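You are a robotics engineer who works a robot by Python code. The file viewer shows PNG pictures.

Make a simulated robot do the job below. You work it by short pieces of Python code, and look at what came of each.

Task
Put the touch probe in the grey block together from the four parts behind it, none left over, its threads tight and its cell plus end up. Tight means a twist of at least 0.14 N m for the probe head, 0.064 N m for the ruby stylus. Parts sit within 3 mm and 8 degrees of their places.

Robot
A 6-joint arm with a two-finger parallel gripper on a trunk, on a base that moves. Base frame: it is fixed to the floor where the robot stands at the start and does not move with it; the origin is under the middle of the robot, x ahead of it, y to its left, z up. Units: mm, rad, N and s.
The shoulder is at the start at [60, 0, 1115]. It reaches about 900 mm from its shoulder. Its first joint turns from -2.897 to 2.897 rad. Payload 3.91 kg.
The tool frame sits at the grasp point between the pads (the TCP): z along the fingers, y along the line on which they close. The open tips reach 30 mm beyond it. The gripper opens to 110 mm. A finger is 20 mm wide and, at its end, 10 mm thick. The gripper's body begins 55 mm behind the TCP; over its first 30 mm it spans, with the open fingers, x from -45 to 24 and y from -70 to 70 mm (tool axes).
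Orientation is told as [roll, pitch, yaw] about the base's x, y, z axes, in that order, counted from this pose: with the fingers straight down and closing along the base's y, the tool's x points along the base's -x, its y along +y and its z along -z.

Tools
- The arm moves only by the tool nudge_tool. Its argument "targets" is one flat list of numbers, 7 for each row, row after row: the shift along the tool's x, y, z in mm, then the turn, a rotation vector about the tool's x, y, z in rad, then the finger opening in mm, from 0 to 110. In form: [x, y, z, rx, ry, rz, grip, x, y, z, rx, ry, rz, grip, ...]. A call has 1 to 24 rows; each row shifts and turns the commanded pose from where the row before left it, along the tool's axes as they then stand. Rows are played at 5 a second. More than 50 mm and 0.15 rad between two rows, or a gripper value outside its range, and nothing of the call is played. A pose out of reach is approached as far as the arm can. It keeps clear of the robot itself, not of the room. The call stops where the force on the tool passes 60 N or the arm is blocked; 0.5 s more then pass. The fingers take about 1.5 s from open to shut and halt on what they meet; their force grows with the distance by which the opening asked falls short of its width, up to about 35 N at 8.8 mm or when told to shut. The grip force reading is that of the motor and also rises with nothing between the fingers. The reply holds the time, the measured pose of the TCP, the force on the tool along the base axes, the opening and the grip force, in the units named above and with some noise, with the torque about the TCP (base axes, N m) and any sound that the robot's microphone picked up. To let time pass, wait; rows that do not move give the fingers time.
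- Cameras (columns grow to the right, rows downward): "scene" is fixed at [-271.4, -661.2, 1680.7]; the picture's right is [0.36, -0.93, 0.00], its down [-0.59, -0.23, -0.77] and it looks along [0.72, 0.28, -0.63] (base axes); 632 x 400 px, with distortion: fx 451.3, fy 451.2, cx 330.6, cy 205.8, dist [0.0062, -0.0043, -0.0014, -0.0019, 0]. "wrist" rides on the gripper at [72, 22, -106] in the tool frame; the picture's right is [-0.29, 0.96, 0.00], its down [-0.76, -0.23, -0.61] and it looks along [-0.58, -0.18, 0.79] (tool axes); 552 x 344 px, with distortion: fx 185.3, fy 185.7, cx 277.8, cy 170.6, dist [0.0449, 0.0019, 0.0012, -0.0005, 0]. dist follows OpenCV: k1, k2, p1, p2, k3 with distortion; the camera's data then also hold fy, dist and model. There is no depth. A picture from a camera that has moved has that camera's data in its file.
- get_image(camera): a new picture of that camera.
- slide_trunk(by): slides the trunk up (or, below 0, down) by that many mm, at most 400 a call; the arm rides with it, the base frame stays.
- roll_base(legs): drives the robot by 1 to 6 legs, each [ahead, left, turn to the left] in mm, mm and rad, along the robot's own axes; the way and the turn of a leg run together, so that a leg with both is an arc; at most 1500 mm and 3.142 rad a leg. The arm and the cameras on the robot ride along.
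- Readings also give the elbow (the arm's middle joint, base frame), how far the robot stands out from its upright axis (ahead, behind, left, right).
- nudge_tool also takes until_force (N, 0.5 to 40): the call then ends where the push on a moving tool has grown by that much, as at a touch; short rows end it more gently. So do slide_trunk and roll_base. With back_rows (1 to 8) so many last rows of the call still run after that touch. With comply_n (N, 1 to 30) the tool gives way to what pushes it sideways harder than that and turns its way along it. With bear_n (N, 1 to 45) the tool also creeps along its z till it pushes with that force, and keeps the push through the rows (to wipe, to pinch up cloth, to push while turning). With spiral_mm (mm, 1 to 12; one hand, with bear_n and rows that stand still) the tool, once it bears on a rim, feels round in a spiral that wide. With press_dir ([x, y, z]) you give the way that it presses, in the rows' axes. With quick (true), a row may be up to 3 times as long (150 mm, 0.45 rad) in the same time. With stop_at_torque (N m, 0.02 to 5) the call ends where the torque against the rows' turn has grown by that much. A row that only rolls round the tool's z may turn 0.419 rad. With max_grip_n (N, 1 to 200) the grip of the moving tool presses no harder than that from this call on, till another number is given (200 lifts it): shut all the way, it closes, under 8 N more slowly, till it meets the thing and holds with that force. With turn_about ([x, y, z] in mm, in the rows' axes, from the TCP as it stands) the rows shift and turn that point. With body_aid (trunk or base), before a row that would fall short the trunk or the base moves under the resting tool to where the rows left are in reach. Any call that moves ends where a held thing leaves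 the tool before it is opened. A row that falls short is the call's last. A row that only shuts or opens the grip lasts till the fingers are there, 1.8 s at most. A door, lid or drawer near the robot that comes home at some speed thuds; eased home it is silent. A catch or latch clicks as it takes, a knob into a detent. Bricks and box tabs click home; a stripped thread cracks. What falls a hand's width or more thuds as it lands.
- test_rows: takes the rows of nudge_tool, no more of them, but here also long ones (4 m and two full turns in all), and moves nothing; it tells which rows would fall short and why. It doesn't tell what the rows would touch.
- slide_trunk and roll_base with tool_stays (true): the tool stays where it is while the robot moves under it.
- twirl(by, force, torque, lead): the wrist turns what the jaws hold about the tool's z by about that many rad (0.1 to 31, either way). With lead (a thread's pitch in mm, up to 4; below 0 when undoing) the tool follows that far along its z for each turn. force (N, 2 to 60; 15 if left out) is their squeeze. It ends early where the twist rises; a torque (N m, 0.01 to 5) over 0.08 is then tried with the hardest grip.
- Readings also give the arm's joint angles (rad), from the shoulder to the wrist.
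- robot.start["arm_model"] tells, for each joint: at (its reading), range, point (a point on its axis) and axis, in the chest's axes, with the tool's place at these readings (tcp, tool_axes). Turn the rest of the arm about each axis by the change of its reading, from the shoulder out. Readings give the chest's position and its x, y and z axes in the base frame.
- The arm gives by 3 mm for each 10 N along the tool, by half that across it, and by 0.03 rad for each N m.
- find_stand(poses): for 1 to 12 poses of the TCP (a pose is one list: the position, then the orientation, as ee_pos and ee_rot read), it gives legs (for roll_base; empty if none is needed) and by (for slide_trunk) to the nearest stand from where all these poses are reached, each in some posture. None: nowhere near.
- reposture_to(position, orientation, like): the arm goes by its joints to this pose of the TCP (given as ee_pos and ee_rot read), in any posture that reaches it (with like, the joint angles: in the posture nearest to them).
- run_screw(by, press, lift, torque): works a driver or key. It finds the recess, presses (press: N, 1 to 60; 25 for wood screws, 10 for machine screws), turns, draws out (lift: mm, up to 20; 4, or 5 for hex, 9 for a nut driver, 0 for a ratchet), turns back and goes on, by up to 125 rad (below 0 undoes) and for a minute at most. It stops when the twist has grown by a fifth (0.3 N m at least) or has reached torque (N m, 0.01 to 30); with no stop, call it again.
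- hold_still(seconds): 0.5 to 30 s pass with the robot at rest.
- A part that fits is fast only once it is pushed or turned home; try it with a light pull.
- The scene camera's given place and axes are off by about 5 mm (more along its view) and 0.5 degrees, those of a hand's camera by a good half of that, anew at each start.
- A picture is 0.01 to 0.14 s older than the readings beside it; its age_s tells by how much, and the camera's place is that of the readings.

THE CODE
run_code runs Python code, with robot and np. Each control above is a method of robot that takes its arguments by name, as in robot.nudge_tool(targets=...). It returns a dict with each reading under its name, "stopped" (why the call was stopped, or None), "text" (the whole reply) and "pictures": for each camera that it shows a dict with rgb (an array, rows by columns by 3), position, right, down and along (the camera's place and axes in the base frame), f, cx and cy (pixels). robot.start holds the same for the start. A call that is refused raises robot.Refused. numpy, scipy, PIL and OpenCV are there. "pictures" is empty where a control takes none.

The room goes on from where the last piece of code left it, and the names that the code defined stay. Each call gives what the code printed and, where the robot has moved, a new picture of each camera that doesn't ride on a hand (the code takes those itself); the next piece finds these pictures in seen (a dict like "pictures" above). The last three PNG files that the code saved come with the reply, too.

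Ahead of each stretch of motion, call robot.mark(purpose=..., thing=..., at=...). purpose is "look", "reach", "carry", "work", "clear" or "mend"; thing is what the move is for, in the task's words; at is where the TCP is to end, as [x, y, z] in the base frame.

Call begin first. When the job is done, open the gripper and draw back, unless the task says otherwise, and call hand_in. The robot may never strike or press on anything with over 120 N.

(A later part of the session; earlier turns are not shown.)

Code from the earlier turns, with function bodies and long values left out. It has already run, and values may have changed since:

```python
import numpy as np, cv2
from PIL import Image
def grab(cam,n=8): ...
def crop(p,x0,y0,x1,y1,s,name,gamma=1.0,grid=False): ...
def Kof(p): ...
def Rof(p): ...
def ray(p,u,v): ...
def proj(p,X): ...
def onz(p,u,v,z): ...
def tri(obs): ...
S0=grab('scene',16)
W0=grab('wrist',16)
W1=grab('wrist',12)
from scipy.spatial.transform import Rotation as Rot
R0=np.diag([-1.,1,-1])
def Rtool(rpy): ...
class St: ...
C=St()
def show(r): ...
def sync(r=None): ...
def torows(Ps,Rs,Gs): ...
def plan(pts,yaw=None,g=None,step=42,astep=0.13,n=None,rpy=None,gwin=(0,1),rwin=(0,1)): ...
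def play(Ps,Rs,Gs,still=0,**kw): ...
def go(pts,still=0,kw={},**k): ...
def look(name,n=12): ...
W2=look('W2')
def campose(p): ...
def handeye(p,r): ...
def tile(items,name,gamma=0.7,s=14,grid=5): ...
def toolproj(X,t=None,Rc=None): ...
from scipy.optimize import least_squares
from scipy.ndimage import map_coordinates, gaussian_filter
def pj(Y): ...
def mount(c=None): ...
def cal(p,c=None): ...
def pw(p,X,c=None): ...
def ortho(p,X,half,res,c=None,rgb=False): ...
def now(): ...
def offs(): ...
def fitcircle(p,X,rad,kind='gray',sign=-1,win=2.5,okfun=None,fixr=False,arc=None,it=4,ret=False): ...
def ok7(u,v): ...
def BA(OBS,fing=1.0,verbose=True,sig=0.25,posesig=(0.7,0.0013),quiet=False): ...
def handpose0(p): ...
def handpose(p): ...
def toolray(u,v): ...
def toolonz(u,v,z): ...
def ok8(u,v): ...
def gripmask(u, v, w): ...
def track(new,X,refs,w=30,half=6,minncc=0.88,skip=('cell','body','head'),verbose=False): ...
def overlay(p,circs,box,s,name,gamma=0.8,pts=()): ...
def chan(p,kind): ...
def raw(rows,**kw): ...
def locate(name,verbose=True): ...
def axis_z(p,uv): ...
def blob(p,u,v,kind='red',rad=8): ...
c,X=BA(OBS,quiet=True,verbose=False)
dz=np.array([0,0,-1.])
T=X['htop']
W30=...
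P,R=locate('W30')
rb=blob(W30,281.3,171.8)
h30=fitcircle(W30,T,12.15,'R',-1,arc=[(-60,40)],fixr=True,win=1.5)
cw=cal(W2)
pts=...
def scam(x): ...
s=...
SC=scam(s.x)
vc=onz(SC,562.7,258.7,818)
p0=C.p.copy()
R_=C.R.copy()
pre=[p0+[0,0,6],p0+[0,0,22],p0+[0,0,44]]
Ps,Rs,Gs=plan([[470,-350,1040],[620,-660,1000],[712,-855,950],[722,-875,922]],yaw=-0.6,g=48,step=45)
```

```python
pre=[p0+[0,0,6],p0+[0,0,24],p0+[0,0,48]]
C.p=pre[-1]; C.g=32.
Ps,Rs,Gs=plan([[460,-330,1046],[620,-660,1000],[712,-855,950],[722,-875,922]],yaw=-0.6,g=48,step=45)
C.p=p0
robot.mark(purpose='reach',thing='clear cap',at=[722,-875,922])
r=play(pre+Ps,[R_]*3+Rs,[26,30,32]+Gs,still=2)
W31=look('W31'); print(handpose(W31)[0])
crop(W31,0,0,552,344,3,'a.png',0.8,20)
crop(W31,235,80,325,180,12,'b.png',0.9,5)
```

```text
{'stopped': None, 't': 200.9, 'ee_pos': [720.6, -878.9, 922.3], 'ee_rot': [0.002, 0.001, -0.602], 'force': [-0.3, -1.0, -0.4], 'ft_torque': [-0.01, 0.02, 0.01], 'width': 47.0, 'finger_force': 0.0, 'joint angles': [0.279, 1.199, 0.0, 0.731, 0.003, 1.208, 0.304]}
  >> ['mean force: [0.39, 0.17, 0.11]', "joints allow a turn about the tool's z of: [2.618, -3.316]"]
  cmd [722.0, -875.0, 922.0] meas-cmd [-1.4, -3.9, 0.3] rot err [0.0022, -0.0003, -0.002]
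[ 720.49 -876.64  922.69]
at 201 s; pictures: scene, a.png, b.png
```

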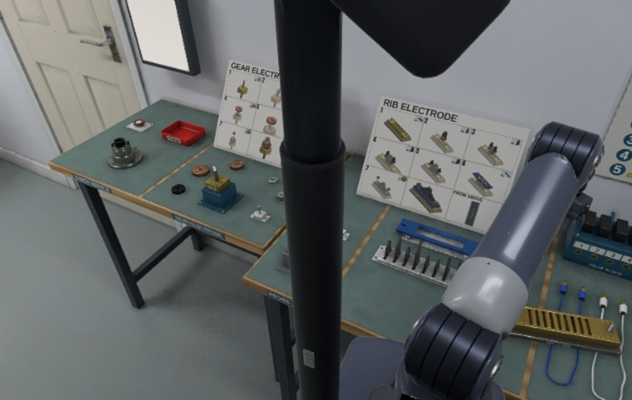

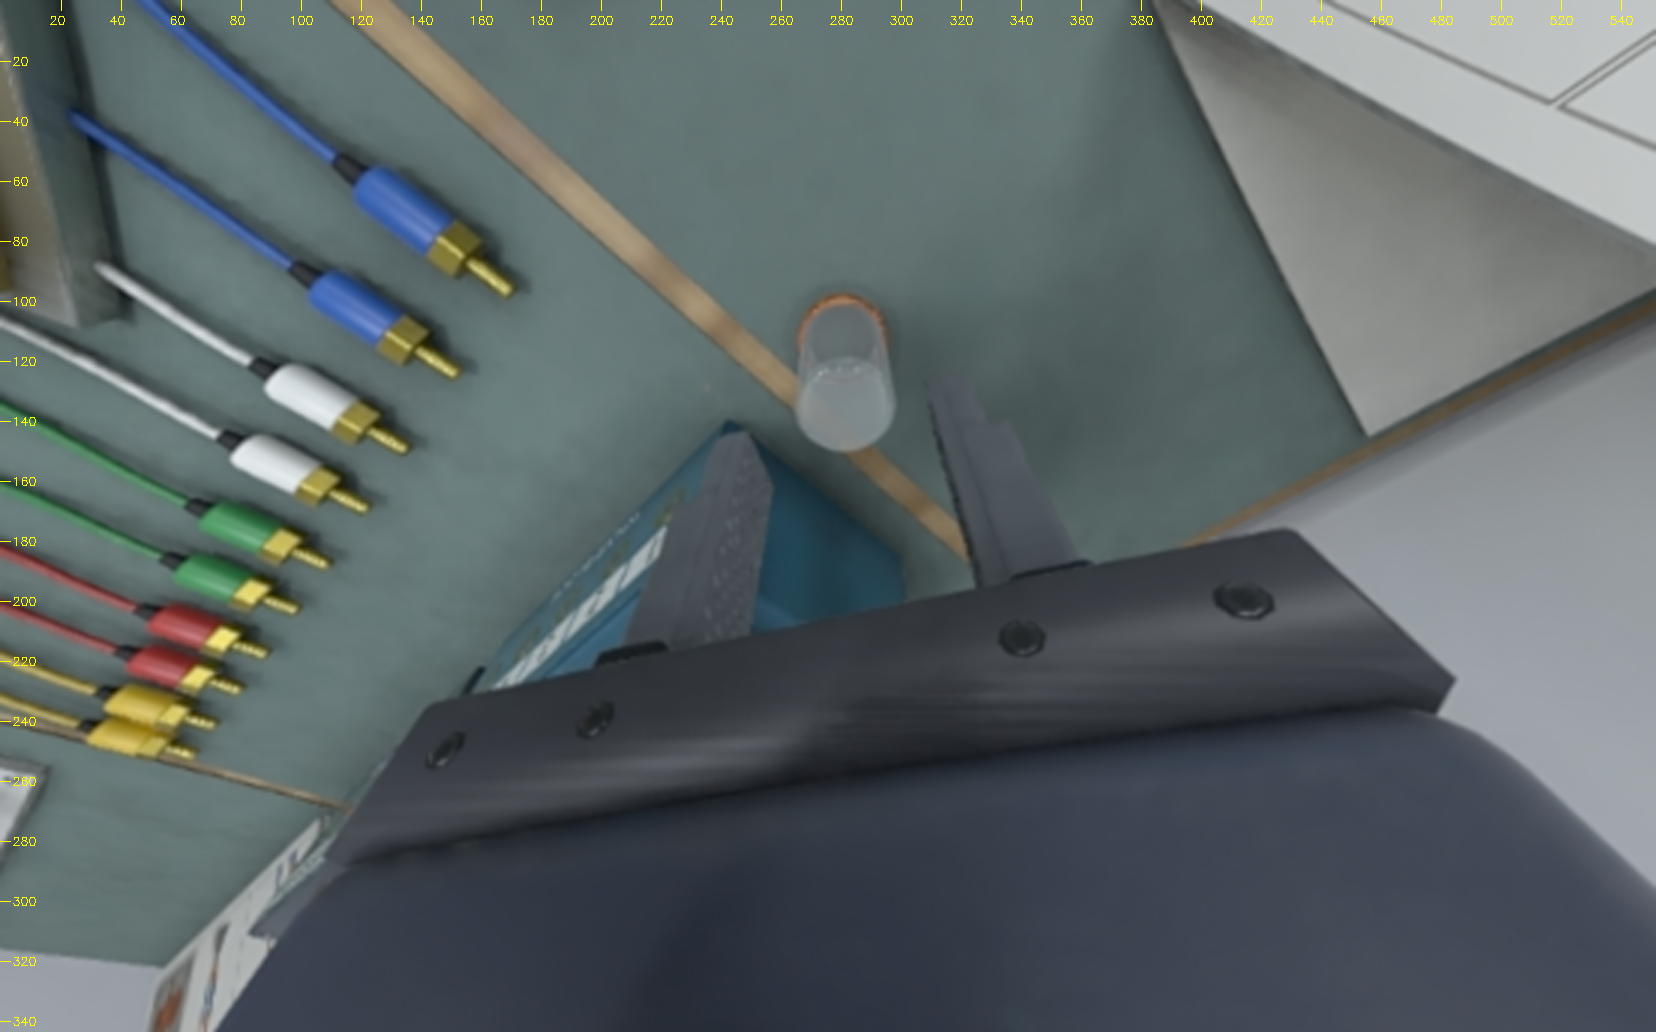

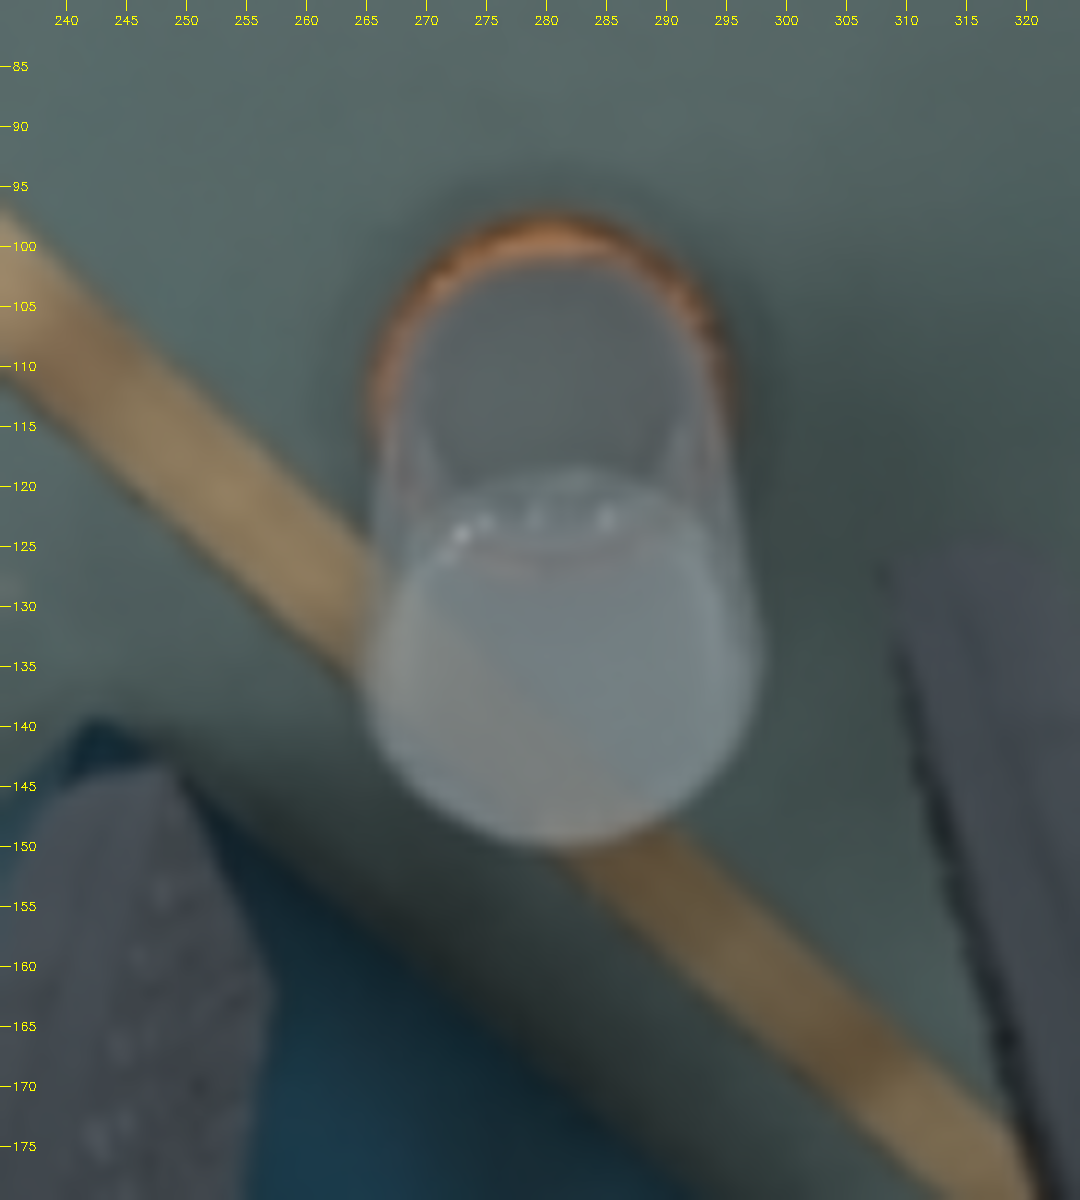

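```python
P,R=handpose(W31); cp=cal(W31)
rg=fitcircle(W31,onz(cp,280.3,113,819),17,'red',-1,arc=[(-105,105)],win=2.5)
for z in (872,874,876,878): tp=fitcircle(W31,onz(cp,281.3,135.5,z),15,'gray',-1,arc=[(95,265)],win=2)
print('ring in tool',R.T@(rg[0]-P),'tilt',Rot.from_matrix(R@R0).as_euler('xyz')*1e3)
print('valve corner',onz(cp,242.5,139.3,818))
print(tri([(cp,*tp[2]),(cal(W2),34.5,244),(SC,546.7,234)]))
```

```text
circle [ 721.87 -877.34  819.  ] r 17.55 n 53 rms 0.12 uv [280.49 113.97]
circle [ 721.96 -877.48  872.  ] r 15.06 n 43 rms 0.09 uv [281.09 135.47]
circle [ 721.31 -876.72  874.  ] r 14.86 n 43 rms 0.10 uv [281.09 135.47]
circle [ 720.67 -875.97  876.  ] r 14.67 n 43 rms 0.09 uv [281.09 135.47]
circle [ 720.01 -875.21  878.  ] r 14.47 n 43 rms 0.09 uv [281.09 135.46]
ring in tool [ -1.45  -0.09 103.69] tilt [   2.86   -0.76 -600.79]
valve corner [ 705.49 -931.89  818.  ]
(array([ 721.01, -874.33,  876.12]), [1.5794349449158565, 1.242001478437925, 1.620030614440972])
at 201 s; pictures: none, as the robot has not moved
```

```python
robot.mark(purpose='reach',thing='clear cap',at=[722,-877,880])
Ps,Rs,Gs=plan([C.p+np.array([1.1,-0.9,-42.3])],g=40,step=12)
r=play(Ps+[Ps[-1]]*2,Rs+[Rs[-1]]*2,Gs+[34,0],still=1,max_grip_n=16)
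W32=look('W32'); P,R=handpose(W32); cp=cal(W32); print(P)
rg2=fitcircle(W32,rg[0],17.55,'red',-1,arc=[(-70,70)],win=2.5,fixr=True)
tp2=fitcircle(W32,[rg[0][0],rg[0][1],872],15.06,'gray',-1,arc=[(125,235)],win=2,fixr=True)
print('ring in tool',R.T@(rg2[0]-P),'top',R.T@(tp2[0]-P))
crop(W32,235,95,325,195,12,'b.png',0.9,5)
```

```text
{'stopped': None, 't': 204.0, 'ee_pos': [721.7, -877.2, 881.7], 'ee_rot': [0.0, -0.001, -0.602], 'force': [0.2, -0.3, -0.3], 'ft_torque': [0.01, 0.03, -0.01], 'width': 29.0, 'finger_force': 13.3, 'joint angles': [0.279, 1.271, 0.0, 0.719, 0.002, 1.15, 0.305]}
  >> ['mean force: [0.05, 0.05, 0.05]', "joints allow a turn about the tool's z of: [2.618, -3.316]"]
  cmd [723.1, -875.9, 879.7] meas-cmd [-1.4, -1.3, 2.0] rot err [-0.0006, -0.0008, -0.002]
[ 720.77 -877.7   881.91]
circle [ 721.13 -878.74  819.  ] r 17.55 n 36 rms 0.15 uv [279.95 128.96]
circle [ 722.09 -880.12  872.  ] r 15.06 n 28 rms 0.14 uv [280.28 162.07]
ring in tool [-0.68 -0.72 62.91] top [-2.42 -1.27  9.92]
at 204 s; pictures: scene, b.png
```

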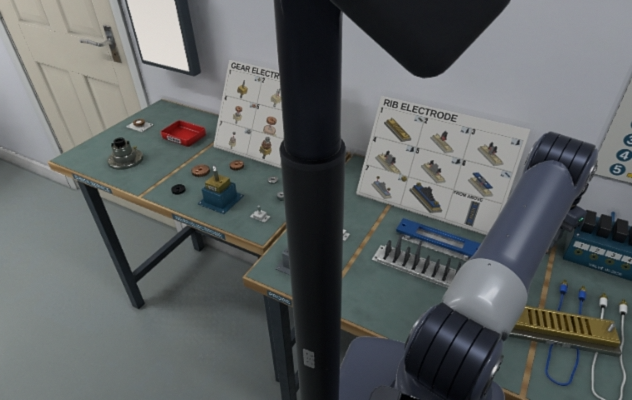

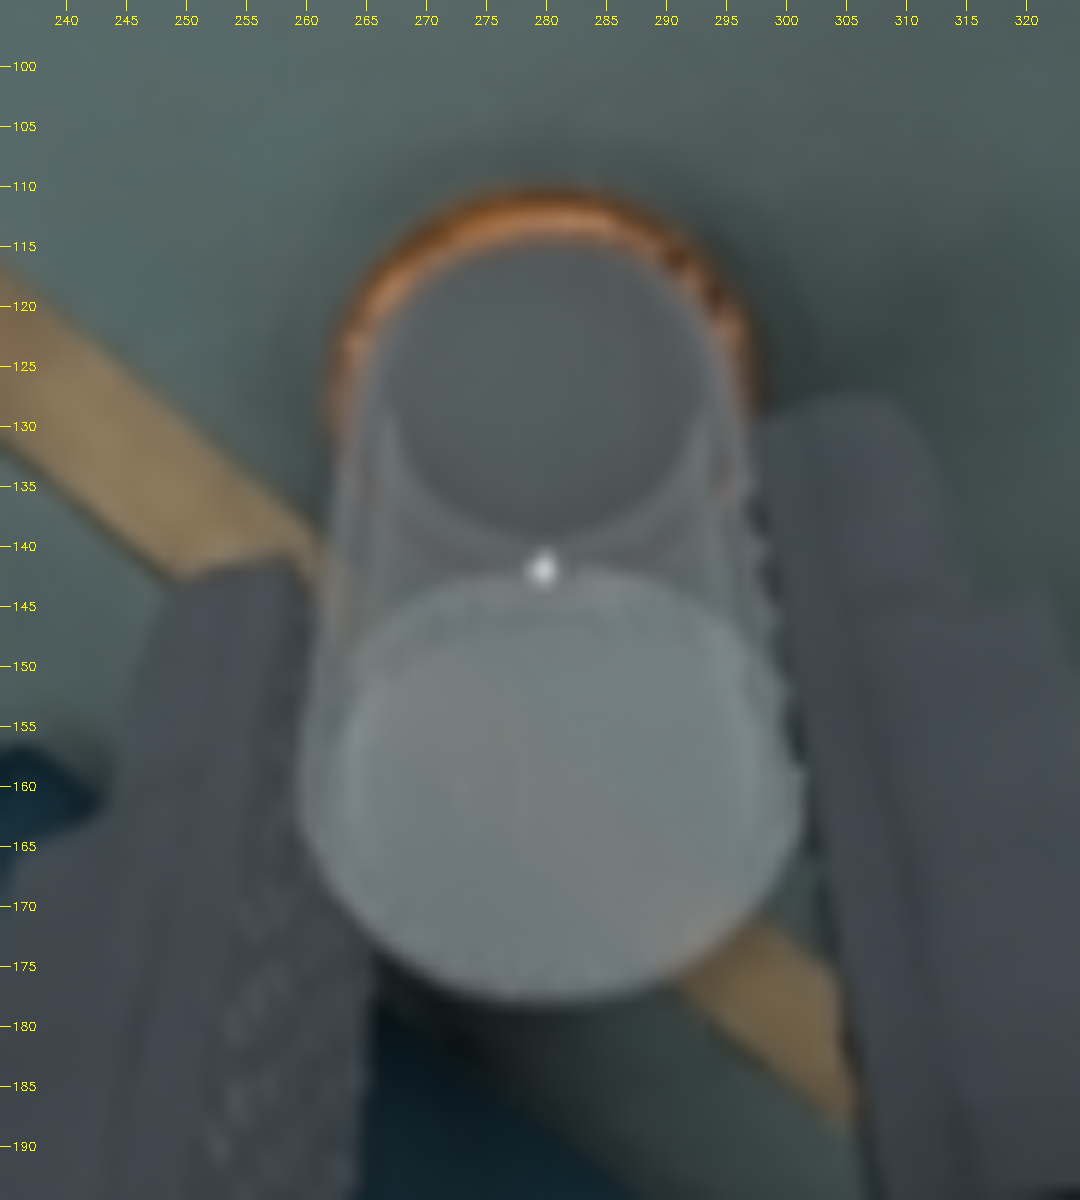

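```python
robot.mark(purpose='carry',thing='clear cap',at=[444,-299,1058])
ecc=np.array([-0.4,-0.65,0]); p0=C.p.copy()
tg=np.array([444.5,-299.15,1058])-Rtool([0,0,0.45])@ecc+[0.6,0.3,-0.6]
Ps,Rs,Gs=plan([p0+[-2,3,45],[680,-800,1000],[540,-500,1066],[462,-335,1068],tg],yaw=0.45,step=45,rwin=(0.1,0.95))
Ps=[p0+[0,0,5]]+Ps; Rs=[C.R]+Rs; Gs=[0]+Gs
r=play(Ps,Rs,Gs,still=2)
W33=look('W33'); track('W33',X,['W7','W23','W14'],29,skip=('cell','body','head','pin','ruby','htop')); P,R=locate('W33')
print('head top in tool',R.T@(T-P))
crop(W33,0,0,552,344,3,'a.png',0.8,20)
crop(W33,235,70,325,185,11,'b.png',0.9,5)
```

```text
{'stopped': None, 't': 209.3, 'ee_pos': [445.2, -298.6, 1055.6], 'ee_rot': [0.001, -0.003, 0.449], 'force': [-0.5, 0.2, -0.6], 'ft_torque': [-0.01, 0.0, 0.0], 'width': 29.3, 'finger_force': 17.5, 'joint angles': [-0.89, 0.695, 0.0, 1.253, -0.002, 1.189, 0.426]}
  >> ['mean force: [-0.01, -0.01, -0.1]', "joints allow a turn about the tool's z of: [2.443, -3.316]"]
  cmd [444.46, -298.44, 1057.4] meas-cmd [0.74, -0.16, -1.8] rot err [0.0022, -0.0023, -0.001]
W33 tracked 9
W33 n 9 P [ 443.95 -298.79 1055.77] rpy [  0.74  -5.03 450.84] body in tool [  0.25  -0.75 140.68]
head top in tool [  0.31  -0.56 110.22]
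at 209 s; pictures: scene, a.png, b.png
```

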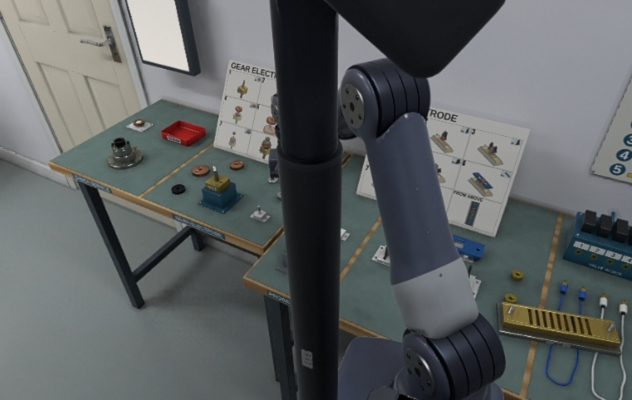

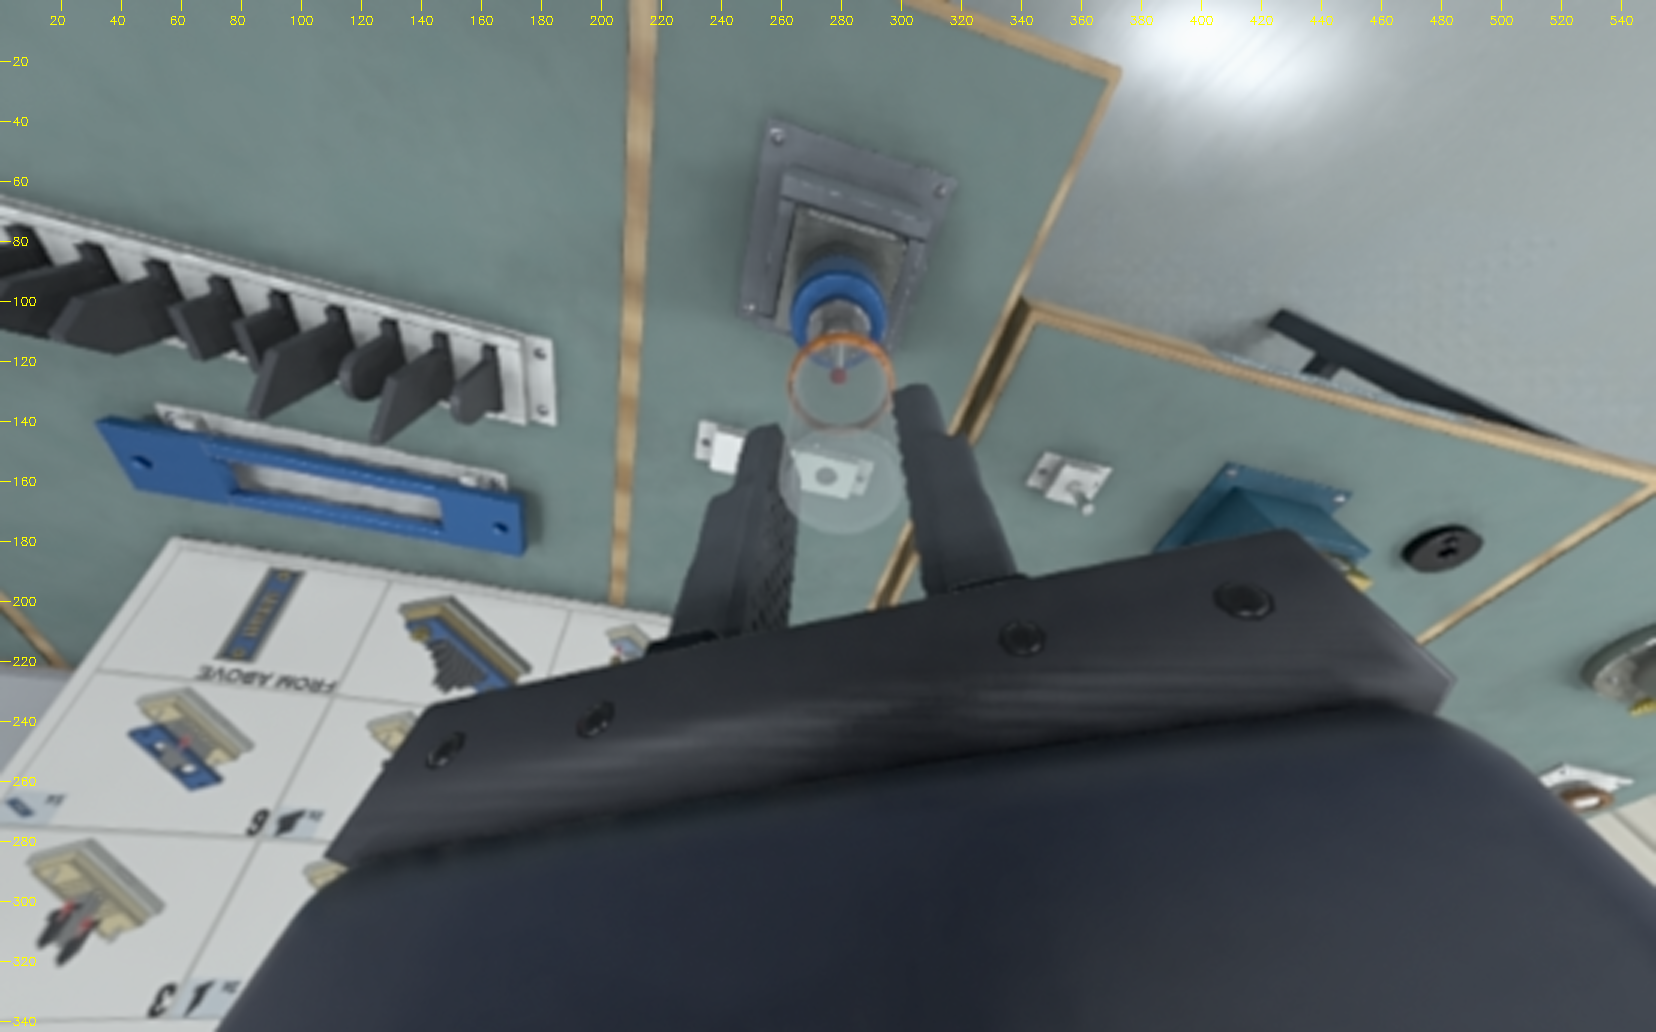

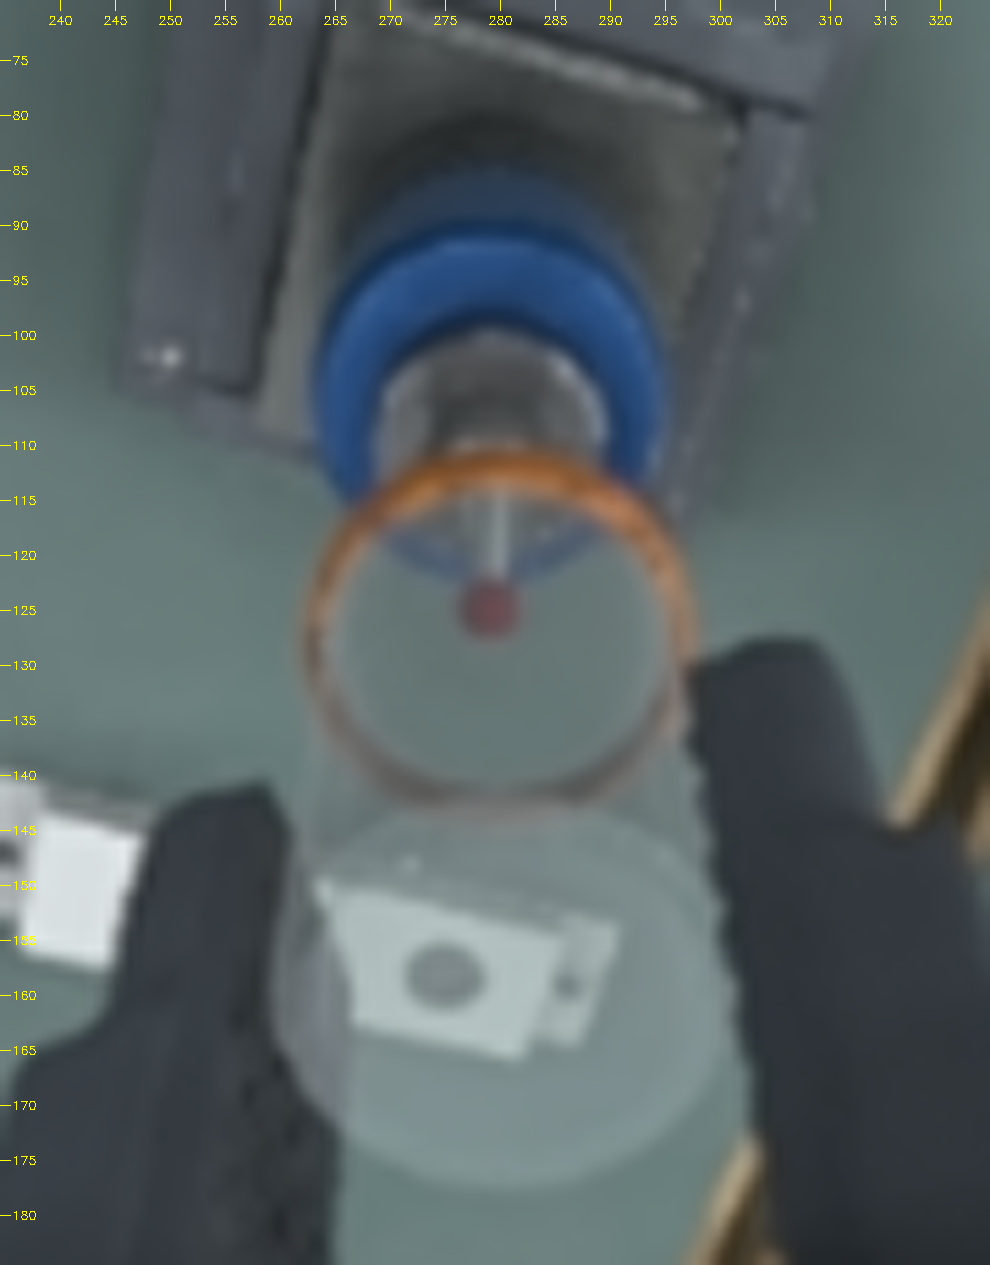

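```python
rim=np.array([-0.4,-0.55,62.5]); q=P+R@rim; print('rim',q)
robot.mark(purpose='carry',thing='clear cap',at=[444,-299,1000])
d=np.array([444.45-q[0],-299.13-q[1],948.7-q[2]])
r=go([C.p+d+[0,0,-1.2]],step=13,still=2)
W34=look('W34'); track('W34',X,['W7','W23','W14','W33'],29,skip=('cell','body','head','pin','ruby','htop')); P,R=locate('W34')
print('head top in tool',R.T@(T-P),'rim',P+R@rim)
crop(W34,235,80,325,185,12,'b.png',0.9,5)
```

```text
rim [ 444.81 -298.93  993.27]
{'stopped': None, 't': 211.0, 'ee_pos': [445.0, -298.6, 1010.2], 'ee_rot': [-0.001, -0.003, 0.449], 'force': [-0.1, 0.1, -0.1], 'ft_torque': [0.0, 0.0, 0.0], 'width': 29.3, 'finger_force': 17.0, 'joint angles': [-0.888, 0.757, 0.0, 1.299, -0.002, 1.08, 0.424]}
  >> ['mean force: [-0.32, -0.19, -0.41]', "joints allow a turn about the tool's z of: [2.443, -3.316]"]
  cmd [444.09, -298.64, 1011.63] meas-cmd [0.91, 0.04, -1.43] rot err [0.0004, -0.0031, -0.001]
W34 tracked 9
W34 n 9 P [ 444.45 -299.03 1010.32] rpy [  0.27  -6.29 450.  ] body in tool [ 0.49 -0.24 95.22]
head top in tool [ 0.51 -0.06 64.77] rim [ 445.4  -299.16  947.82]
at 211 s; pictures: scene, b.png
```

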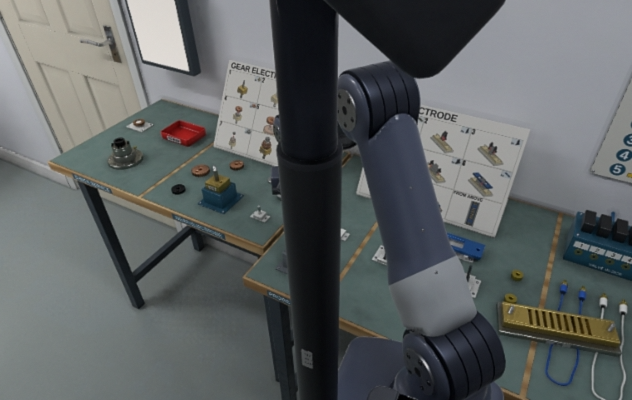

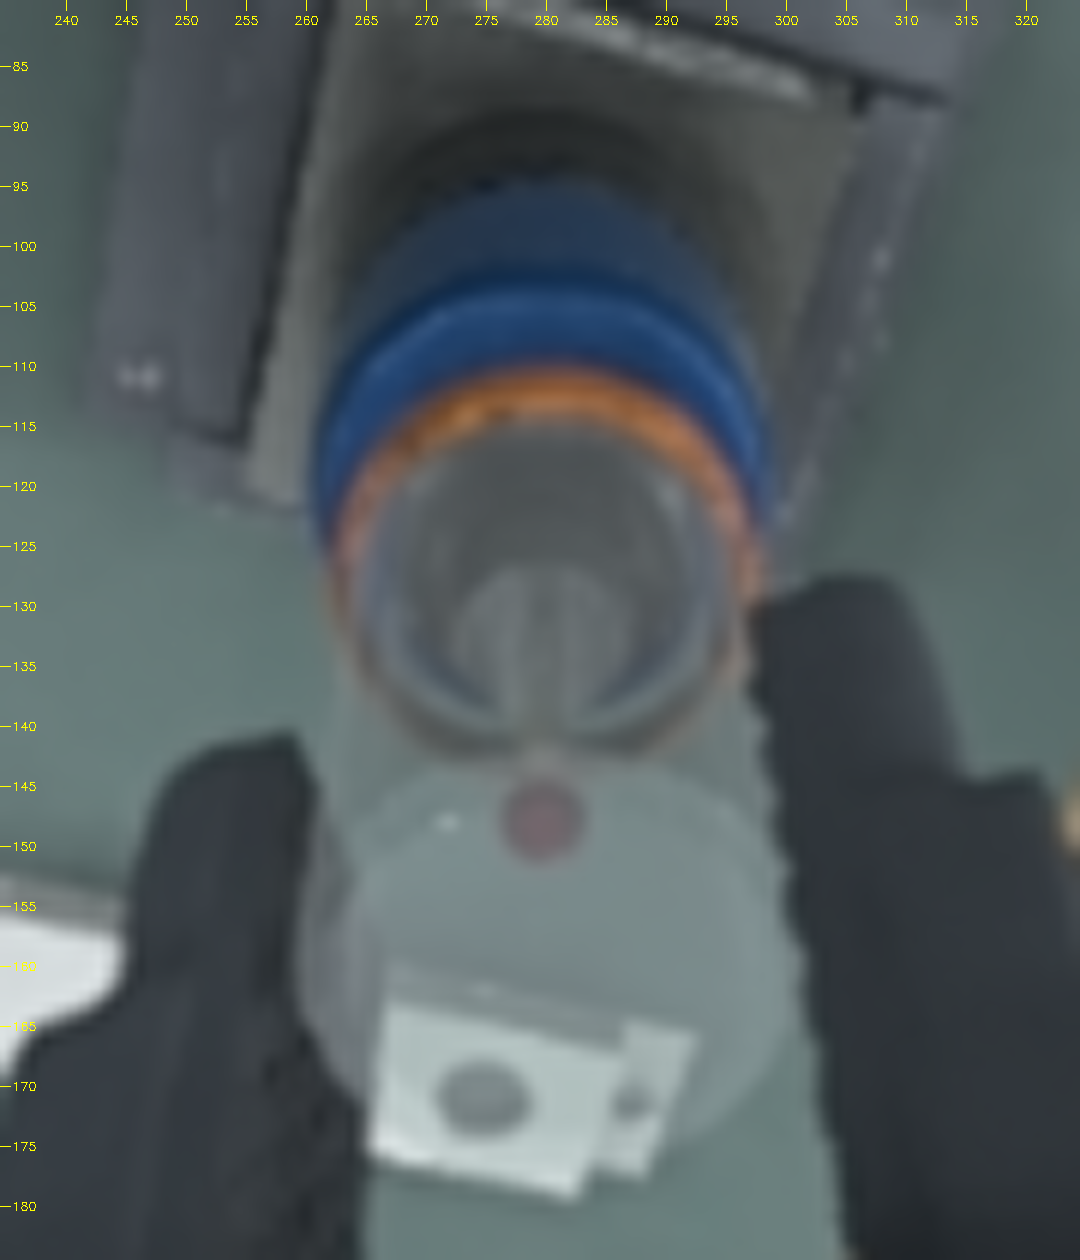

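```python
p0=C.p.copy(); l=np.array([-0.6,0,0])
zs=[1,2.2,3.5,5,6.5,8,9.5,11,12.5,14,15.5]
Ps=[p0+l*min(1,(i+1)/2)+dz*z for i,z in enumerate(zs)]
r=play(Ps,[C.R]*len(Ps),[0]*len(Ps),until_force=4)
W35=look('W35'); track('W35',X,['W34','W23'],29,skip=('cell','body','head','pin','ruby','htop')); P,R=locate('W35')
print('head top in tool',R.T@(T-P),'rim',P+R@rim)
crop(W35,235,80,325,185,12,'b.png',0.9,5)
```

```text
{'stopped': "stopped in row 5: the force on the tool changed by as much as was asked; the commanded pose now lies on the row's line, as far along as the tool got", 't': 212.5, 'ee_pos': [443.5, -299.9, 1008.1], 'ee_rot': [-0.001, -0.003, 0.449], 'force': [-0.6, 0.3, 0.7], 'ft_torque': [0.0, 0.02, 0.02], 'width': 29.3, 'finger_force': 17.1, 'joint angles': [-0.89, 0.759, 0.0, 1.306, -0.002, 1.073, 0.424]}
  >> ["joints allow a turn about the tool's z of: [2.443, -3.316]", "stopped in row 5: the force on the tool changed by as much as was asked; the commanded pose now lies on the row's line, as far along as the tool got"]
  cmd [443.49, -298.64, 996.13] meas-cmd [0.01, -1.26, 11.97] rot err [0.0004, -0.0031, -0.001]
W35 tracked 9
W35 n 9 P [ 443.49 -299.25 1008.13] rpy [  0.08  -4.49 449.82] body in tool [-0.66 -0.44 93.04]
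head top in tool [-0.58 -0.26 62.58] rim [ 444.34 -299.45  945.63]
at 212 s; pictures: scene, b.png
```

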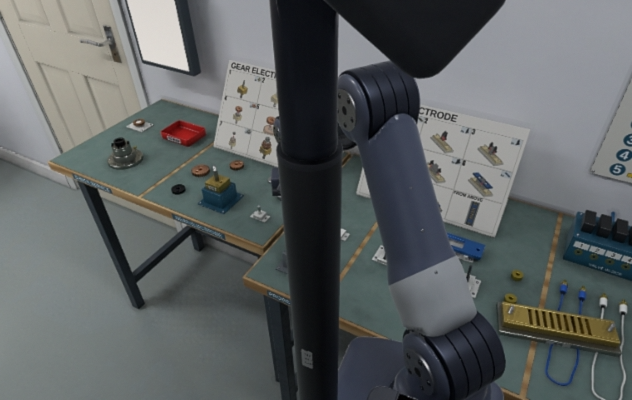

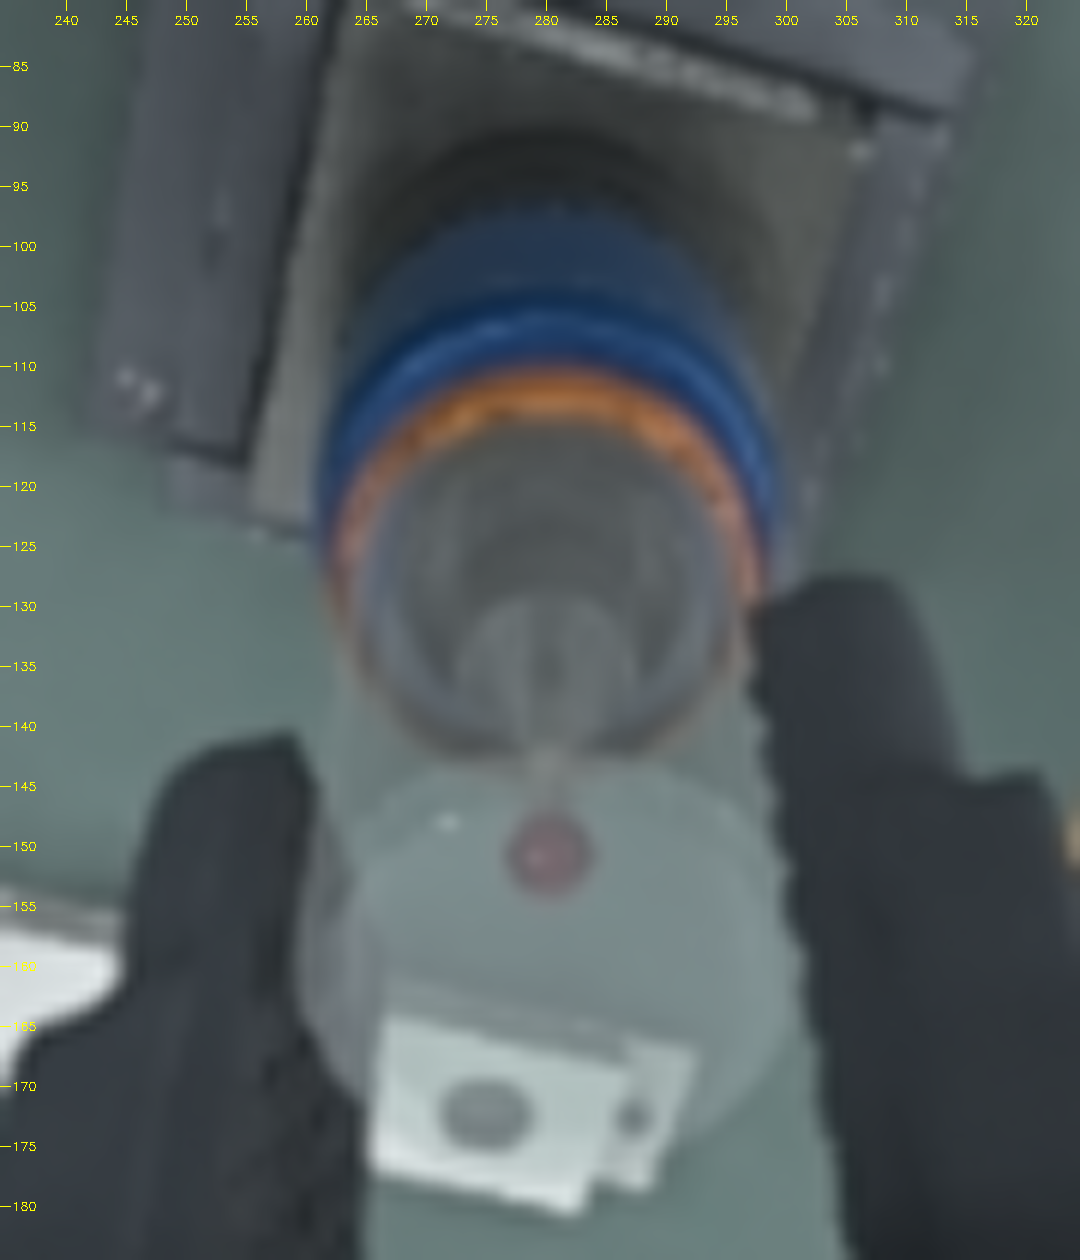

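```python
def prof(p,u,v0,v1,kind):
    vv=np.arange(v0,v1,0.5); return vv,np.mean([map_coordinates(chan(p,kind),[vv,np.full_like(vv,u+k)],order=3) for k in (-1,0,1)],0)
import PIL.ImageDraw as ID
for p,nm in [(W32,'W32'),(W33,'W33')]:
    vv,a=prof(p,280,107,148,'red'); _,g=prof(p,280,107,148,'gray'); print(nm); print([(float(v),int(x),int(y)) for v,x,y in zip(vv[::2],a[::2],g[::2])])
def axx(v,z): 
    q=toolonz(280.1,v,z); return round(float(np.dot(q[:2],[72,20])/np.hypot(72,20)),2)
for v in (110.3,114.3,139.5,140.7,144.2): print(v,[axx(v,z) for z in (62.5,61,59.5,58)])
print('sides',toolonz(262.3,127.5,61),toolonz(298,127.5,61),toolonz(266.3,127.5,62.5),toolonz(293.5,127.5,62.5))
a=crop(W32,255,105,305,150,18,'tmp_.jpg',1.0,5); b=crop(W33,255,105,305,150,18,'tmp_.jpg',1.0,5)
Image.fromarray(np.clip((np.hstack([a,b]).astype(float)-60)*2.5,0,255).astype(np.uint8)).save('a.png')
```

```text
W32
[(107.0, -13, 72), (108.0, -11, 71), (109.0, -5, 69), (110.0, 8, 65), (111.0, 28, 58), (112.0, 44, 85), (113.0, 45, 110), (114.0, 28, 94), (115.0, 8, 81), (116.0, -3, 78), (117.0, -7, 78), (118.0, -7, 78), (119.0, -7, 79), (120.0, -8, 80), (121.0, -8, 80), (122.0, -8, 81), (123.0, -8, 81), (124.0, -8, 81), (125.0, -9, 81), (126.0, -9, 81), (127.0, -9, 81), (128.0, -9, 81), (129.0, -9, 80), (130.0, -8, 79), (131.0, -9, 79), (132.0, -8, 78), (133.0, -8, 77), (134.0, -8, 77), (135.0, -7, 76), (136.0, -7, 75), (137.0, -7, 73), (138.0, -7, 72), (139.0, -7, 75), (140.0, -7, 90), (141.0, -7, 122), (142.0, -7, 155), (143.0, -7, 131), (144.0, -7, 112), (145.0, -8, 111), (146.0, -9, 107), (147.0, -9, 111)]
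W33
[(107.0, -2, 63), (108.0, -1, 68), (109.0, 3, 78), (110.0, 16, 88), (111.0, 34, 76), (112.0, 48, 83), (113.0, 45, 107), (114.0, 27, 115), (115.0, 6, 112), (116.0, -4, 111), (117.0, -8, 112), (118.0, -9, 113), (119.0, -10, 114), (120.0, -10, 113), (121.0, -7, 110), (122.0, 0, 95), (123.0, 11, 81), (124.0, 20, 79), (125.0, 23, 80), (126.0, 20, 80), (127.0, 10, 87), (128.0, -3, 100), (129.0, -12, 102), (130.0, -16, 101), (131.0, -17, 101), (132.0, -17, 101), (133.0, -17, 101), (134.0, -18, 102), (135.0, -18, 103), (136.0, -18, 103), (137.0, -18, 103), (138.0, -17, 103), (139.0, -16, 102), (140.0, -14, 103), (141.0, -9, 99), (142.0, -4, 99), (143.0, -2, 106), (144.0, -3, 113), (145.0, -7, 119), (146.0, -12, 118), (147.0, -14, 120)]
110.3 [17.11, 17.64, 18.16, 18.69]
114.3 [13.5, 14.05, 14.61, 15.17]
139.5 [-11.81, -11.03, -10.24, -9.45]
140.7 [-13.14, -12.34, -11.54, -10.74]
144.2 [-17.07, -16.24, -15.4, -14.57]
sides [  6.35 -15.96  61.  ] [-3.35 16.16 61.  ] [  4.65 -12.66  62.5 ] [-2.8  12.04 62.5 ]
at 212 s; pictures: a.png
```

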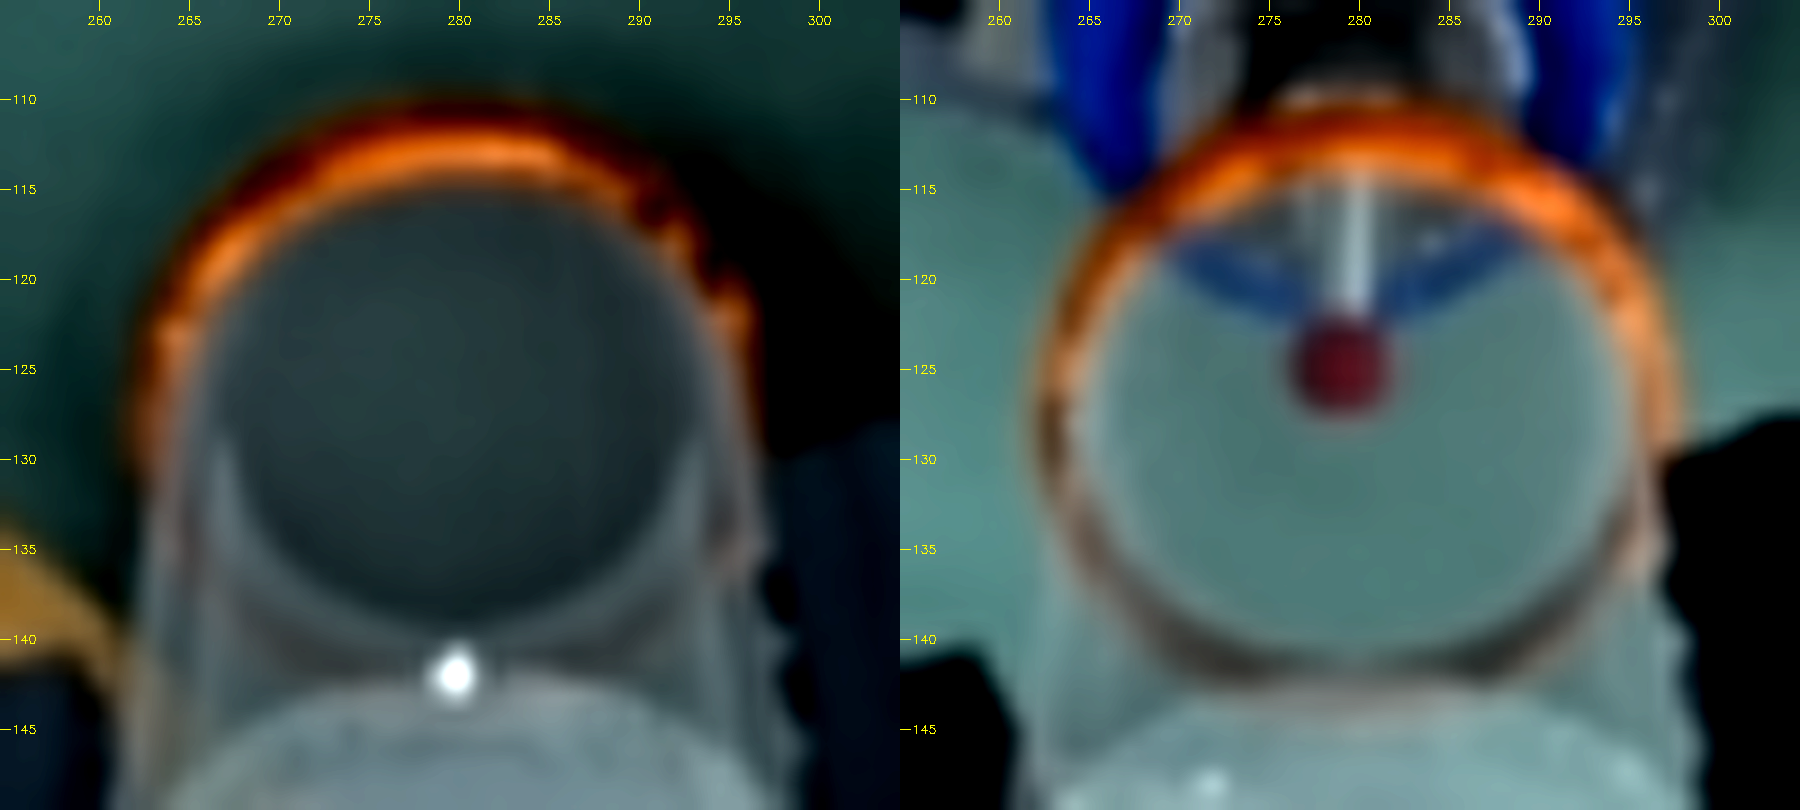

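```python
rim=np.array([0.95,-0.05,62.5])
r=raw([[-0.8,-0.1,0,0,0,0,0],[-0.5,-0.05,0,0,0,0,0]]+[[0,0,0,0,0,0,0]]*9,bear_n=5)
W36=look('W36'); track('W36',X,['W35','W34','W23'],29,skip=('cell','body','head','pin','ruby','htop')); P,R=locate('W36')
print('head top in tool',R.T@(T-P),'rim',P+R@rim)
crop(W36,235,80,325,185,12,'b.png',0.9,5)
```

```text
{'stopped': None, 't': 214.9, 'ee_pos': [445.2, -299.3, 998.3], 'ee_rot': [0.002, -0.005, 0.447], 'force': [0.0, 1.3, 6.5], 'ft_torque': [0.06, 0.04, 0.01], 'width': 29.2, 'finger_force': 17.0, 'joint angles': [-0.887, 0.778, 0.0, 1.307, 0.0, 1.049, 0.421]}
  >> ['mean force: [0.01, 0.41, 1.83]', "joints allow a turn about the tool's z of: [2.443, -3.316]", 'heard: snap']
W36 tracked 9
W36 n 9 P [ 445.31 -299.    997.57] rpy [  0.64  -7.44 449.71] body in tool [ 1.29  0.09 82.47]
head top in tool [ 1.27  0.28 52.02] rim [ 444.88 -299.22  935.07]
at 215 s; pictures: scene, b.png
```

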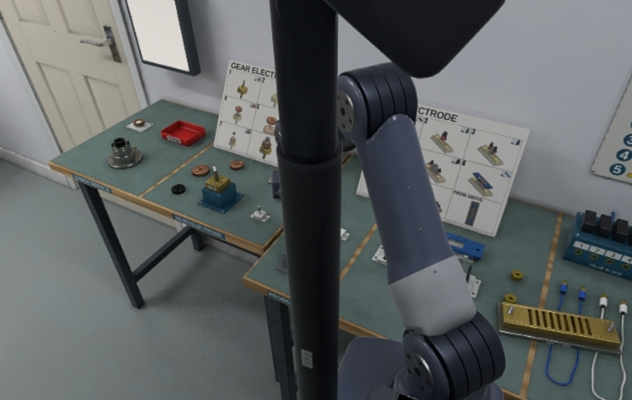

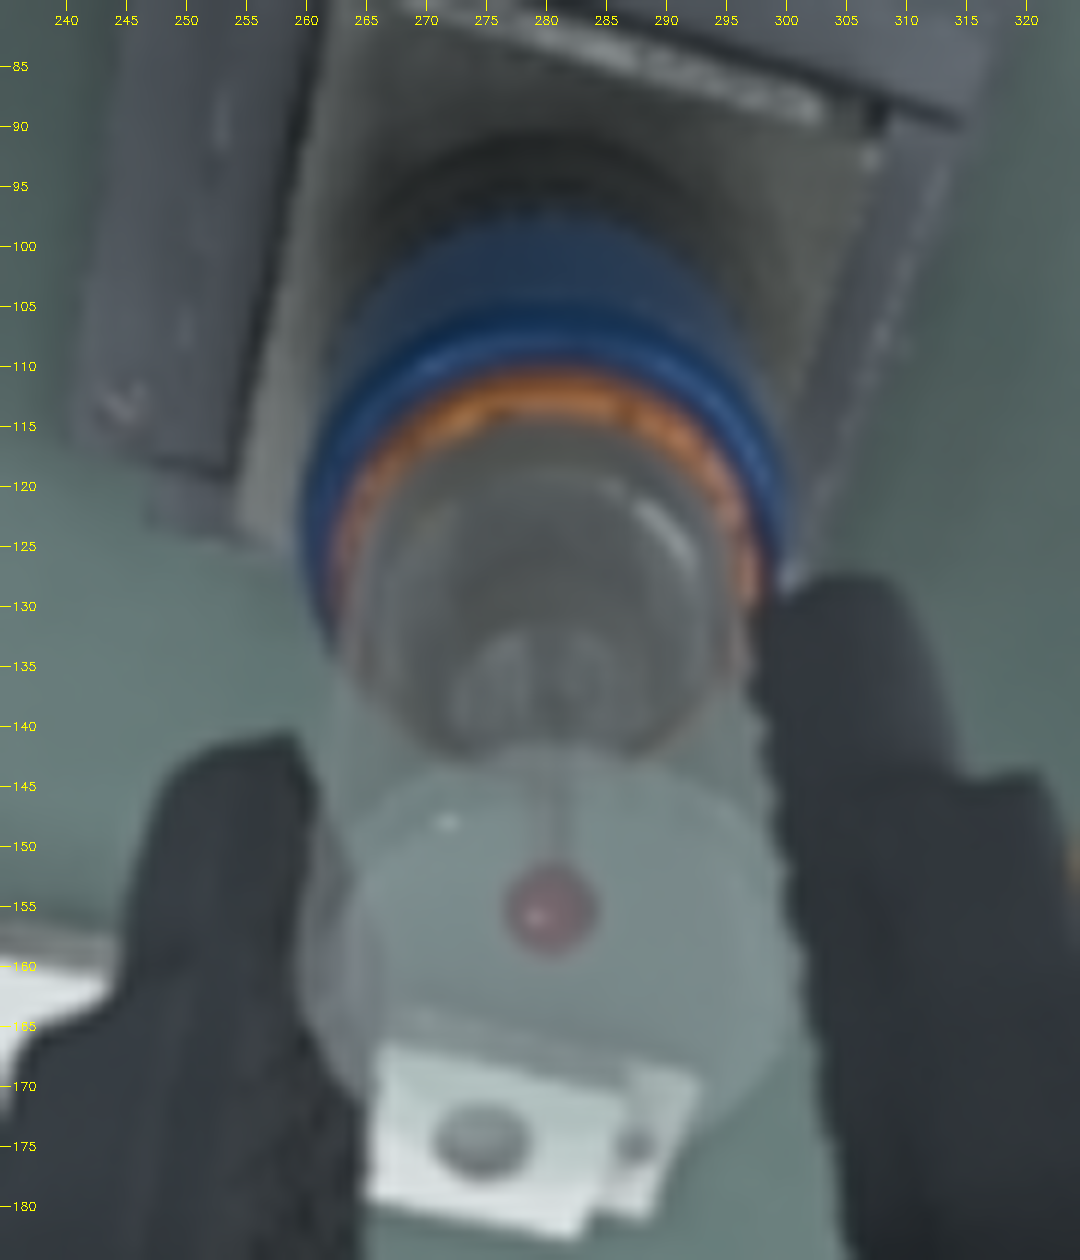

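```python
C.p=P+np.array([-0.3,-0.2,-1.6]); C.R=Rtool([0,-0.002,0.449]); C.g=0.
robot.mark(purpose='clear',thing='touch probe',at=[385,-345,1085])
p0=C.p.copy(); R_=C.R.copy()
pre=[p0,p0+[0,0,6],p0+[0,0,22]]
C.p=pre[-1]; C.g=56.
Ps,Rs,Gs=plan([p0+[-2,-1,48],[425,-314,1072],[385,-345,1085]],g=80,step=26)
C.p=p0
r=play(pre+Ps,[R_]*3+Rs,[44,50,56]+Gs,still=0,max_grip_n=200)
W37=look('W37'); track('W37',X,['W33','W7','W23','W14'],80,skip=('cell','body','head','pin','ruby','htop')); P,R=locate('W37')
crop(W37,0,0,552,344,3,'a.png',0.8,20)
u,v=pw(W37,T)[0].astype(int)
a=crop(W37,u-45,v-60,u+45,v+45,12,'b.png',0.9,10)
overlay(W37,[([T[0],T[1],935.3],16.5),([T[0],T[1],991],15),([T[0],T[1],984.6],3),([T[0],T[1],910.3],19.5)],(u-45,v-60,u+45,v+45),12,'c.png',0.9)
```

```text
{'stopped': None, 't': 218.0, 'ee_pos': [385.3, -344.6, 1084.8], 'ee_rot': [0.0, -0.007, 0.447], 'force': [0.5, 0.2, 0.3], 'ft_torque': [0.01, 0.02, -0.02], 'width': 79.8, 'finger_force': 0.0, 'joint angles': [-0.929, 0.482, 0.0, 1.497, -0.005, 1.155, 0.464]}
  >> ["joints allow a turn about the tool's z of: [2.443, -3.491]"]
  cmd [385.0, -345.0, 1085.0] meas-cmd [0.3, 0.4, -0.2] rot err [0.0022, -0.0045, -0.002]
W37 tracked 3
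W37 n 3 P [ 385.16 -344.3  1083.68] rpy [ -1.16  -9.5  449.9 ] body in tool [-71.58  14.96 169.26]
at 218 s; pictures: scene, a.png, b.png, c.png
```

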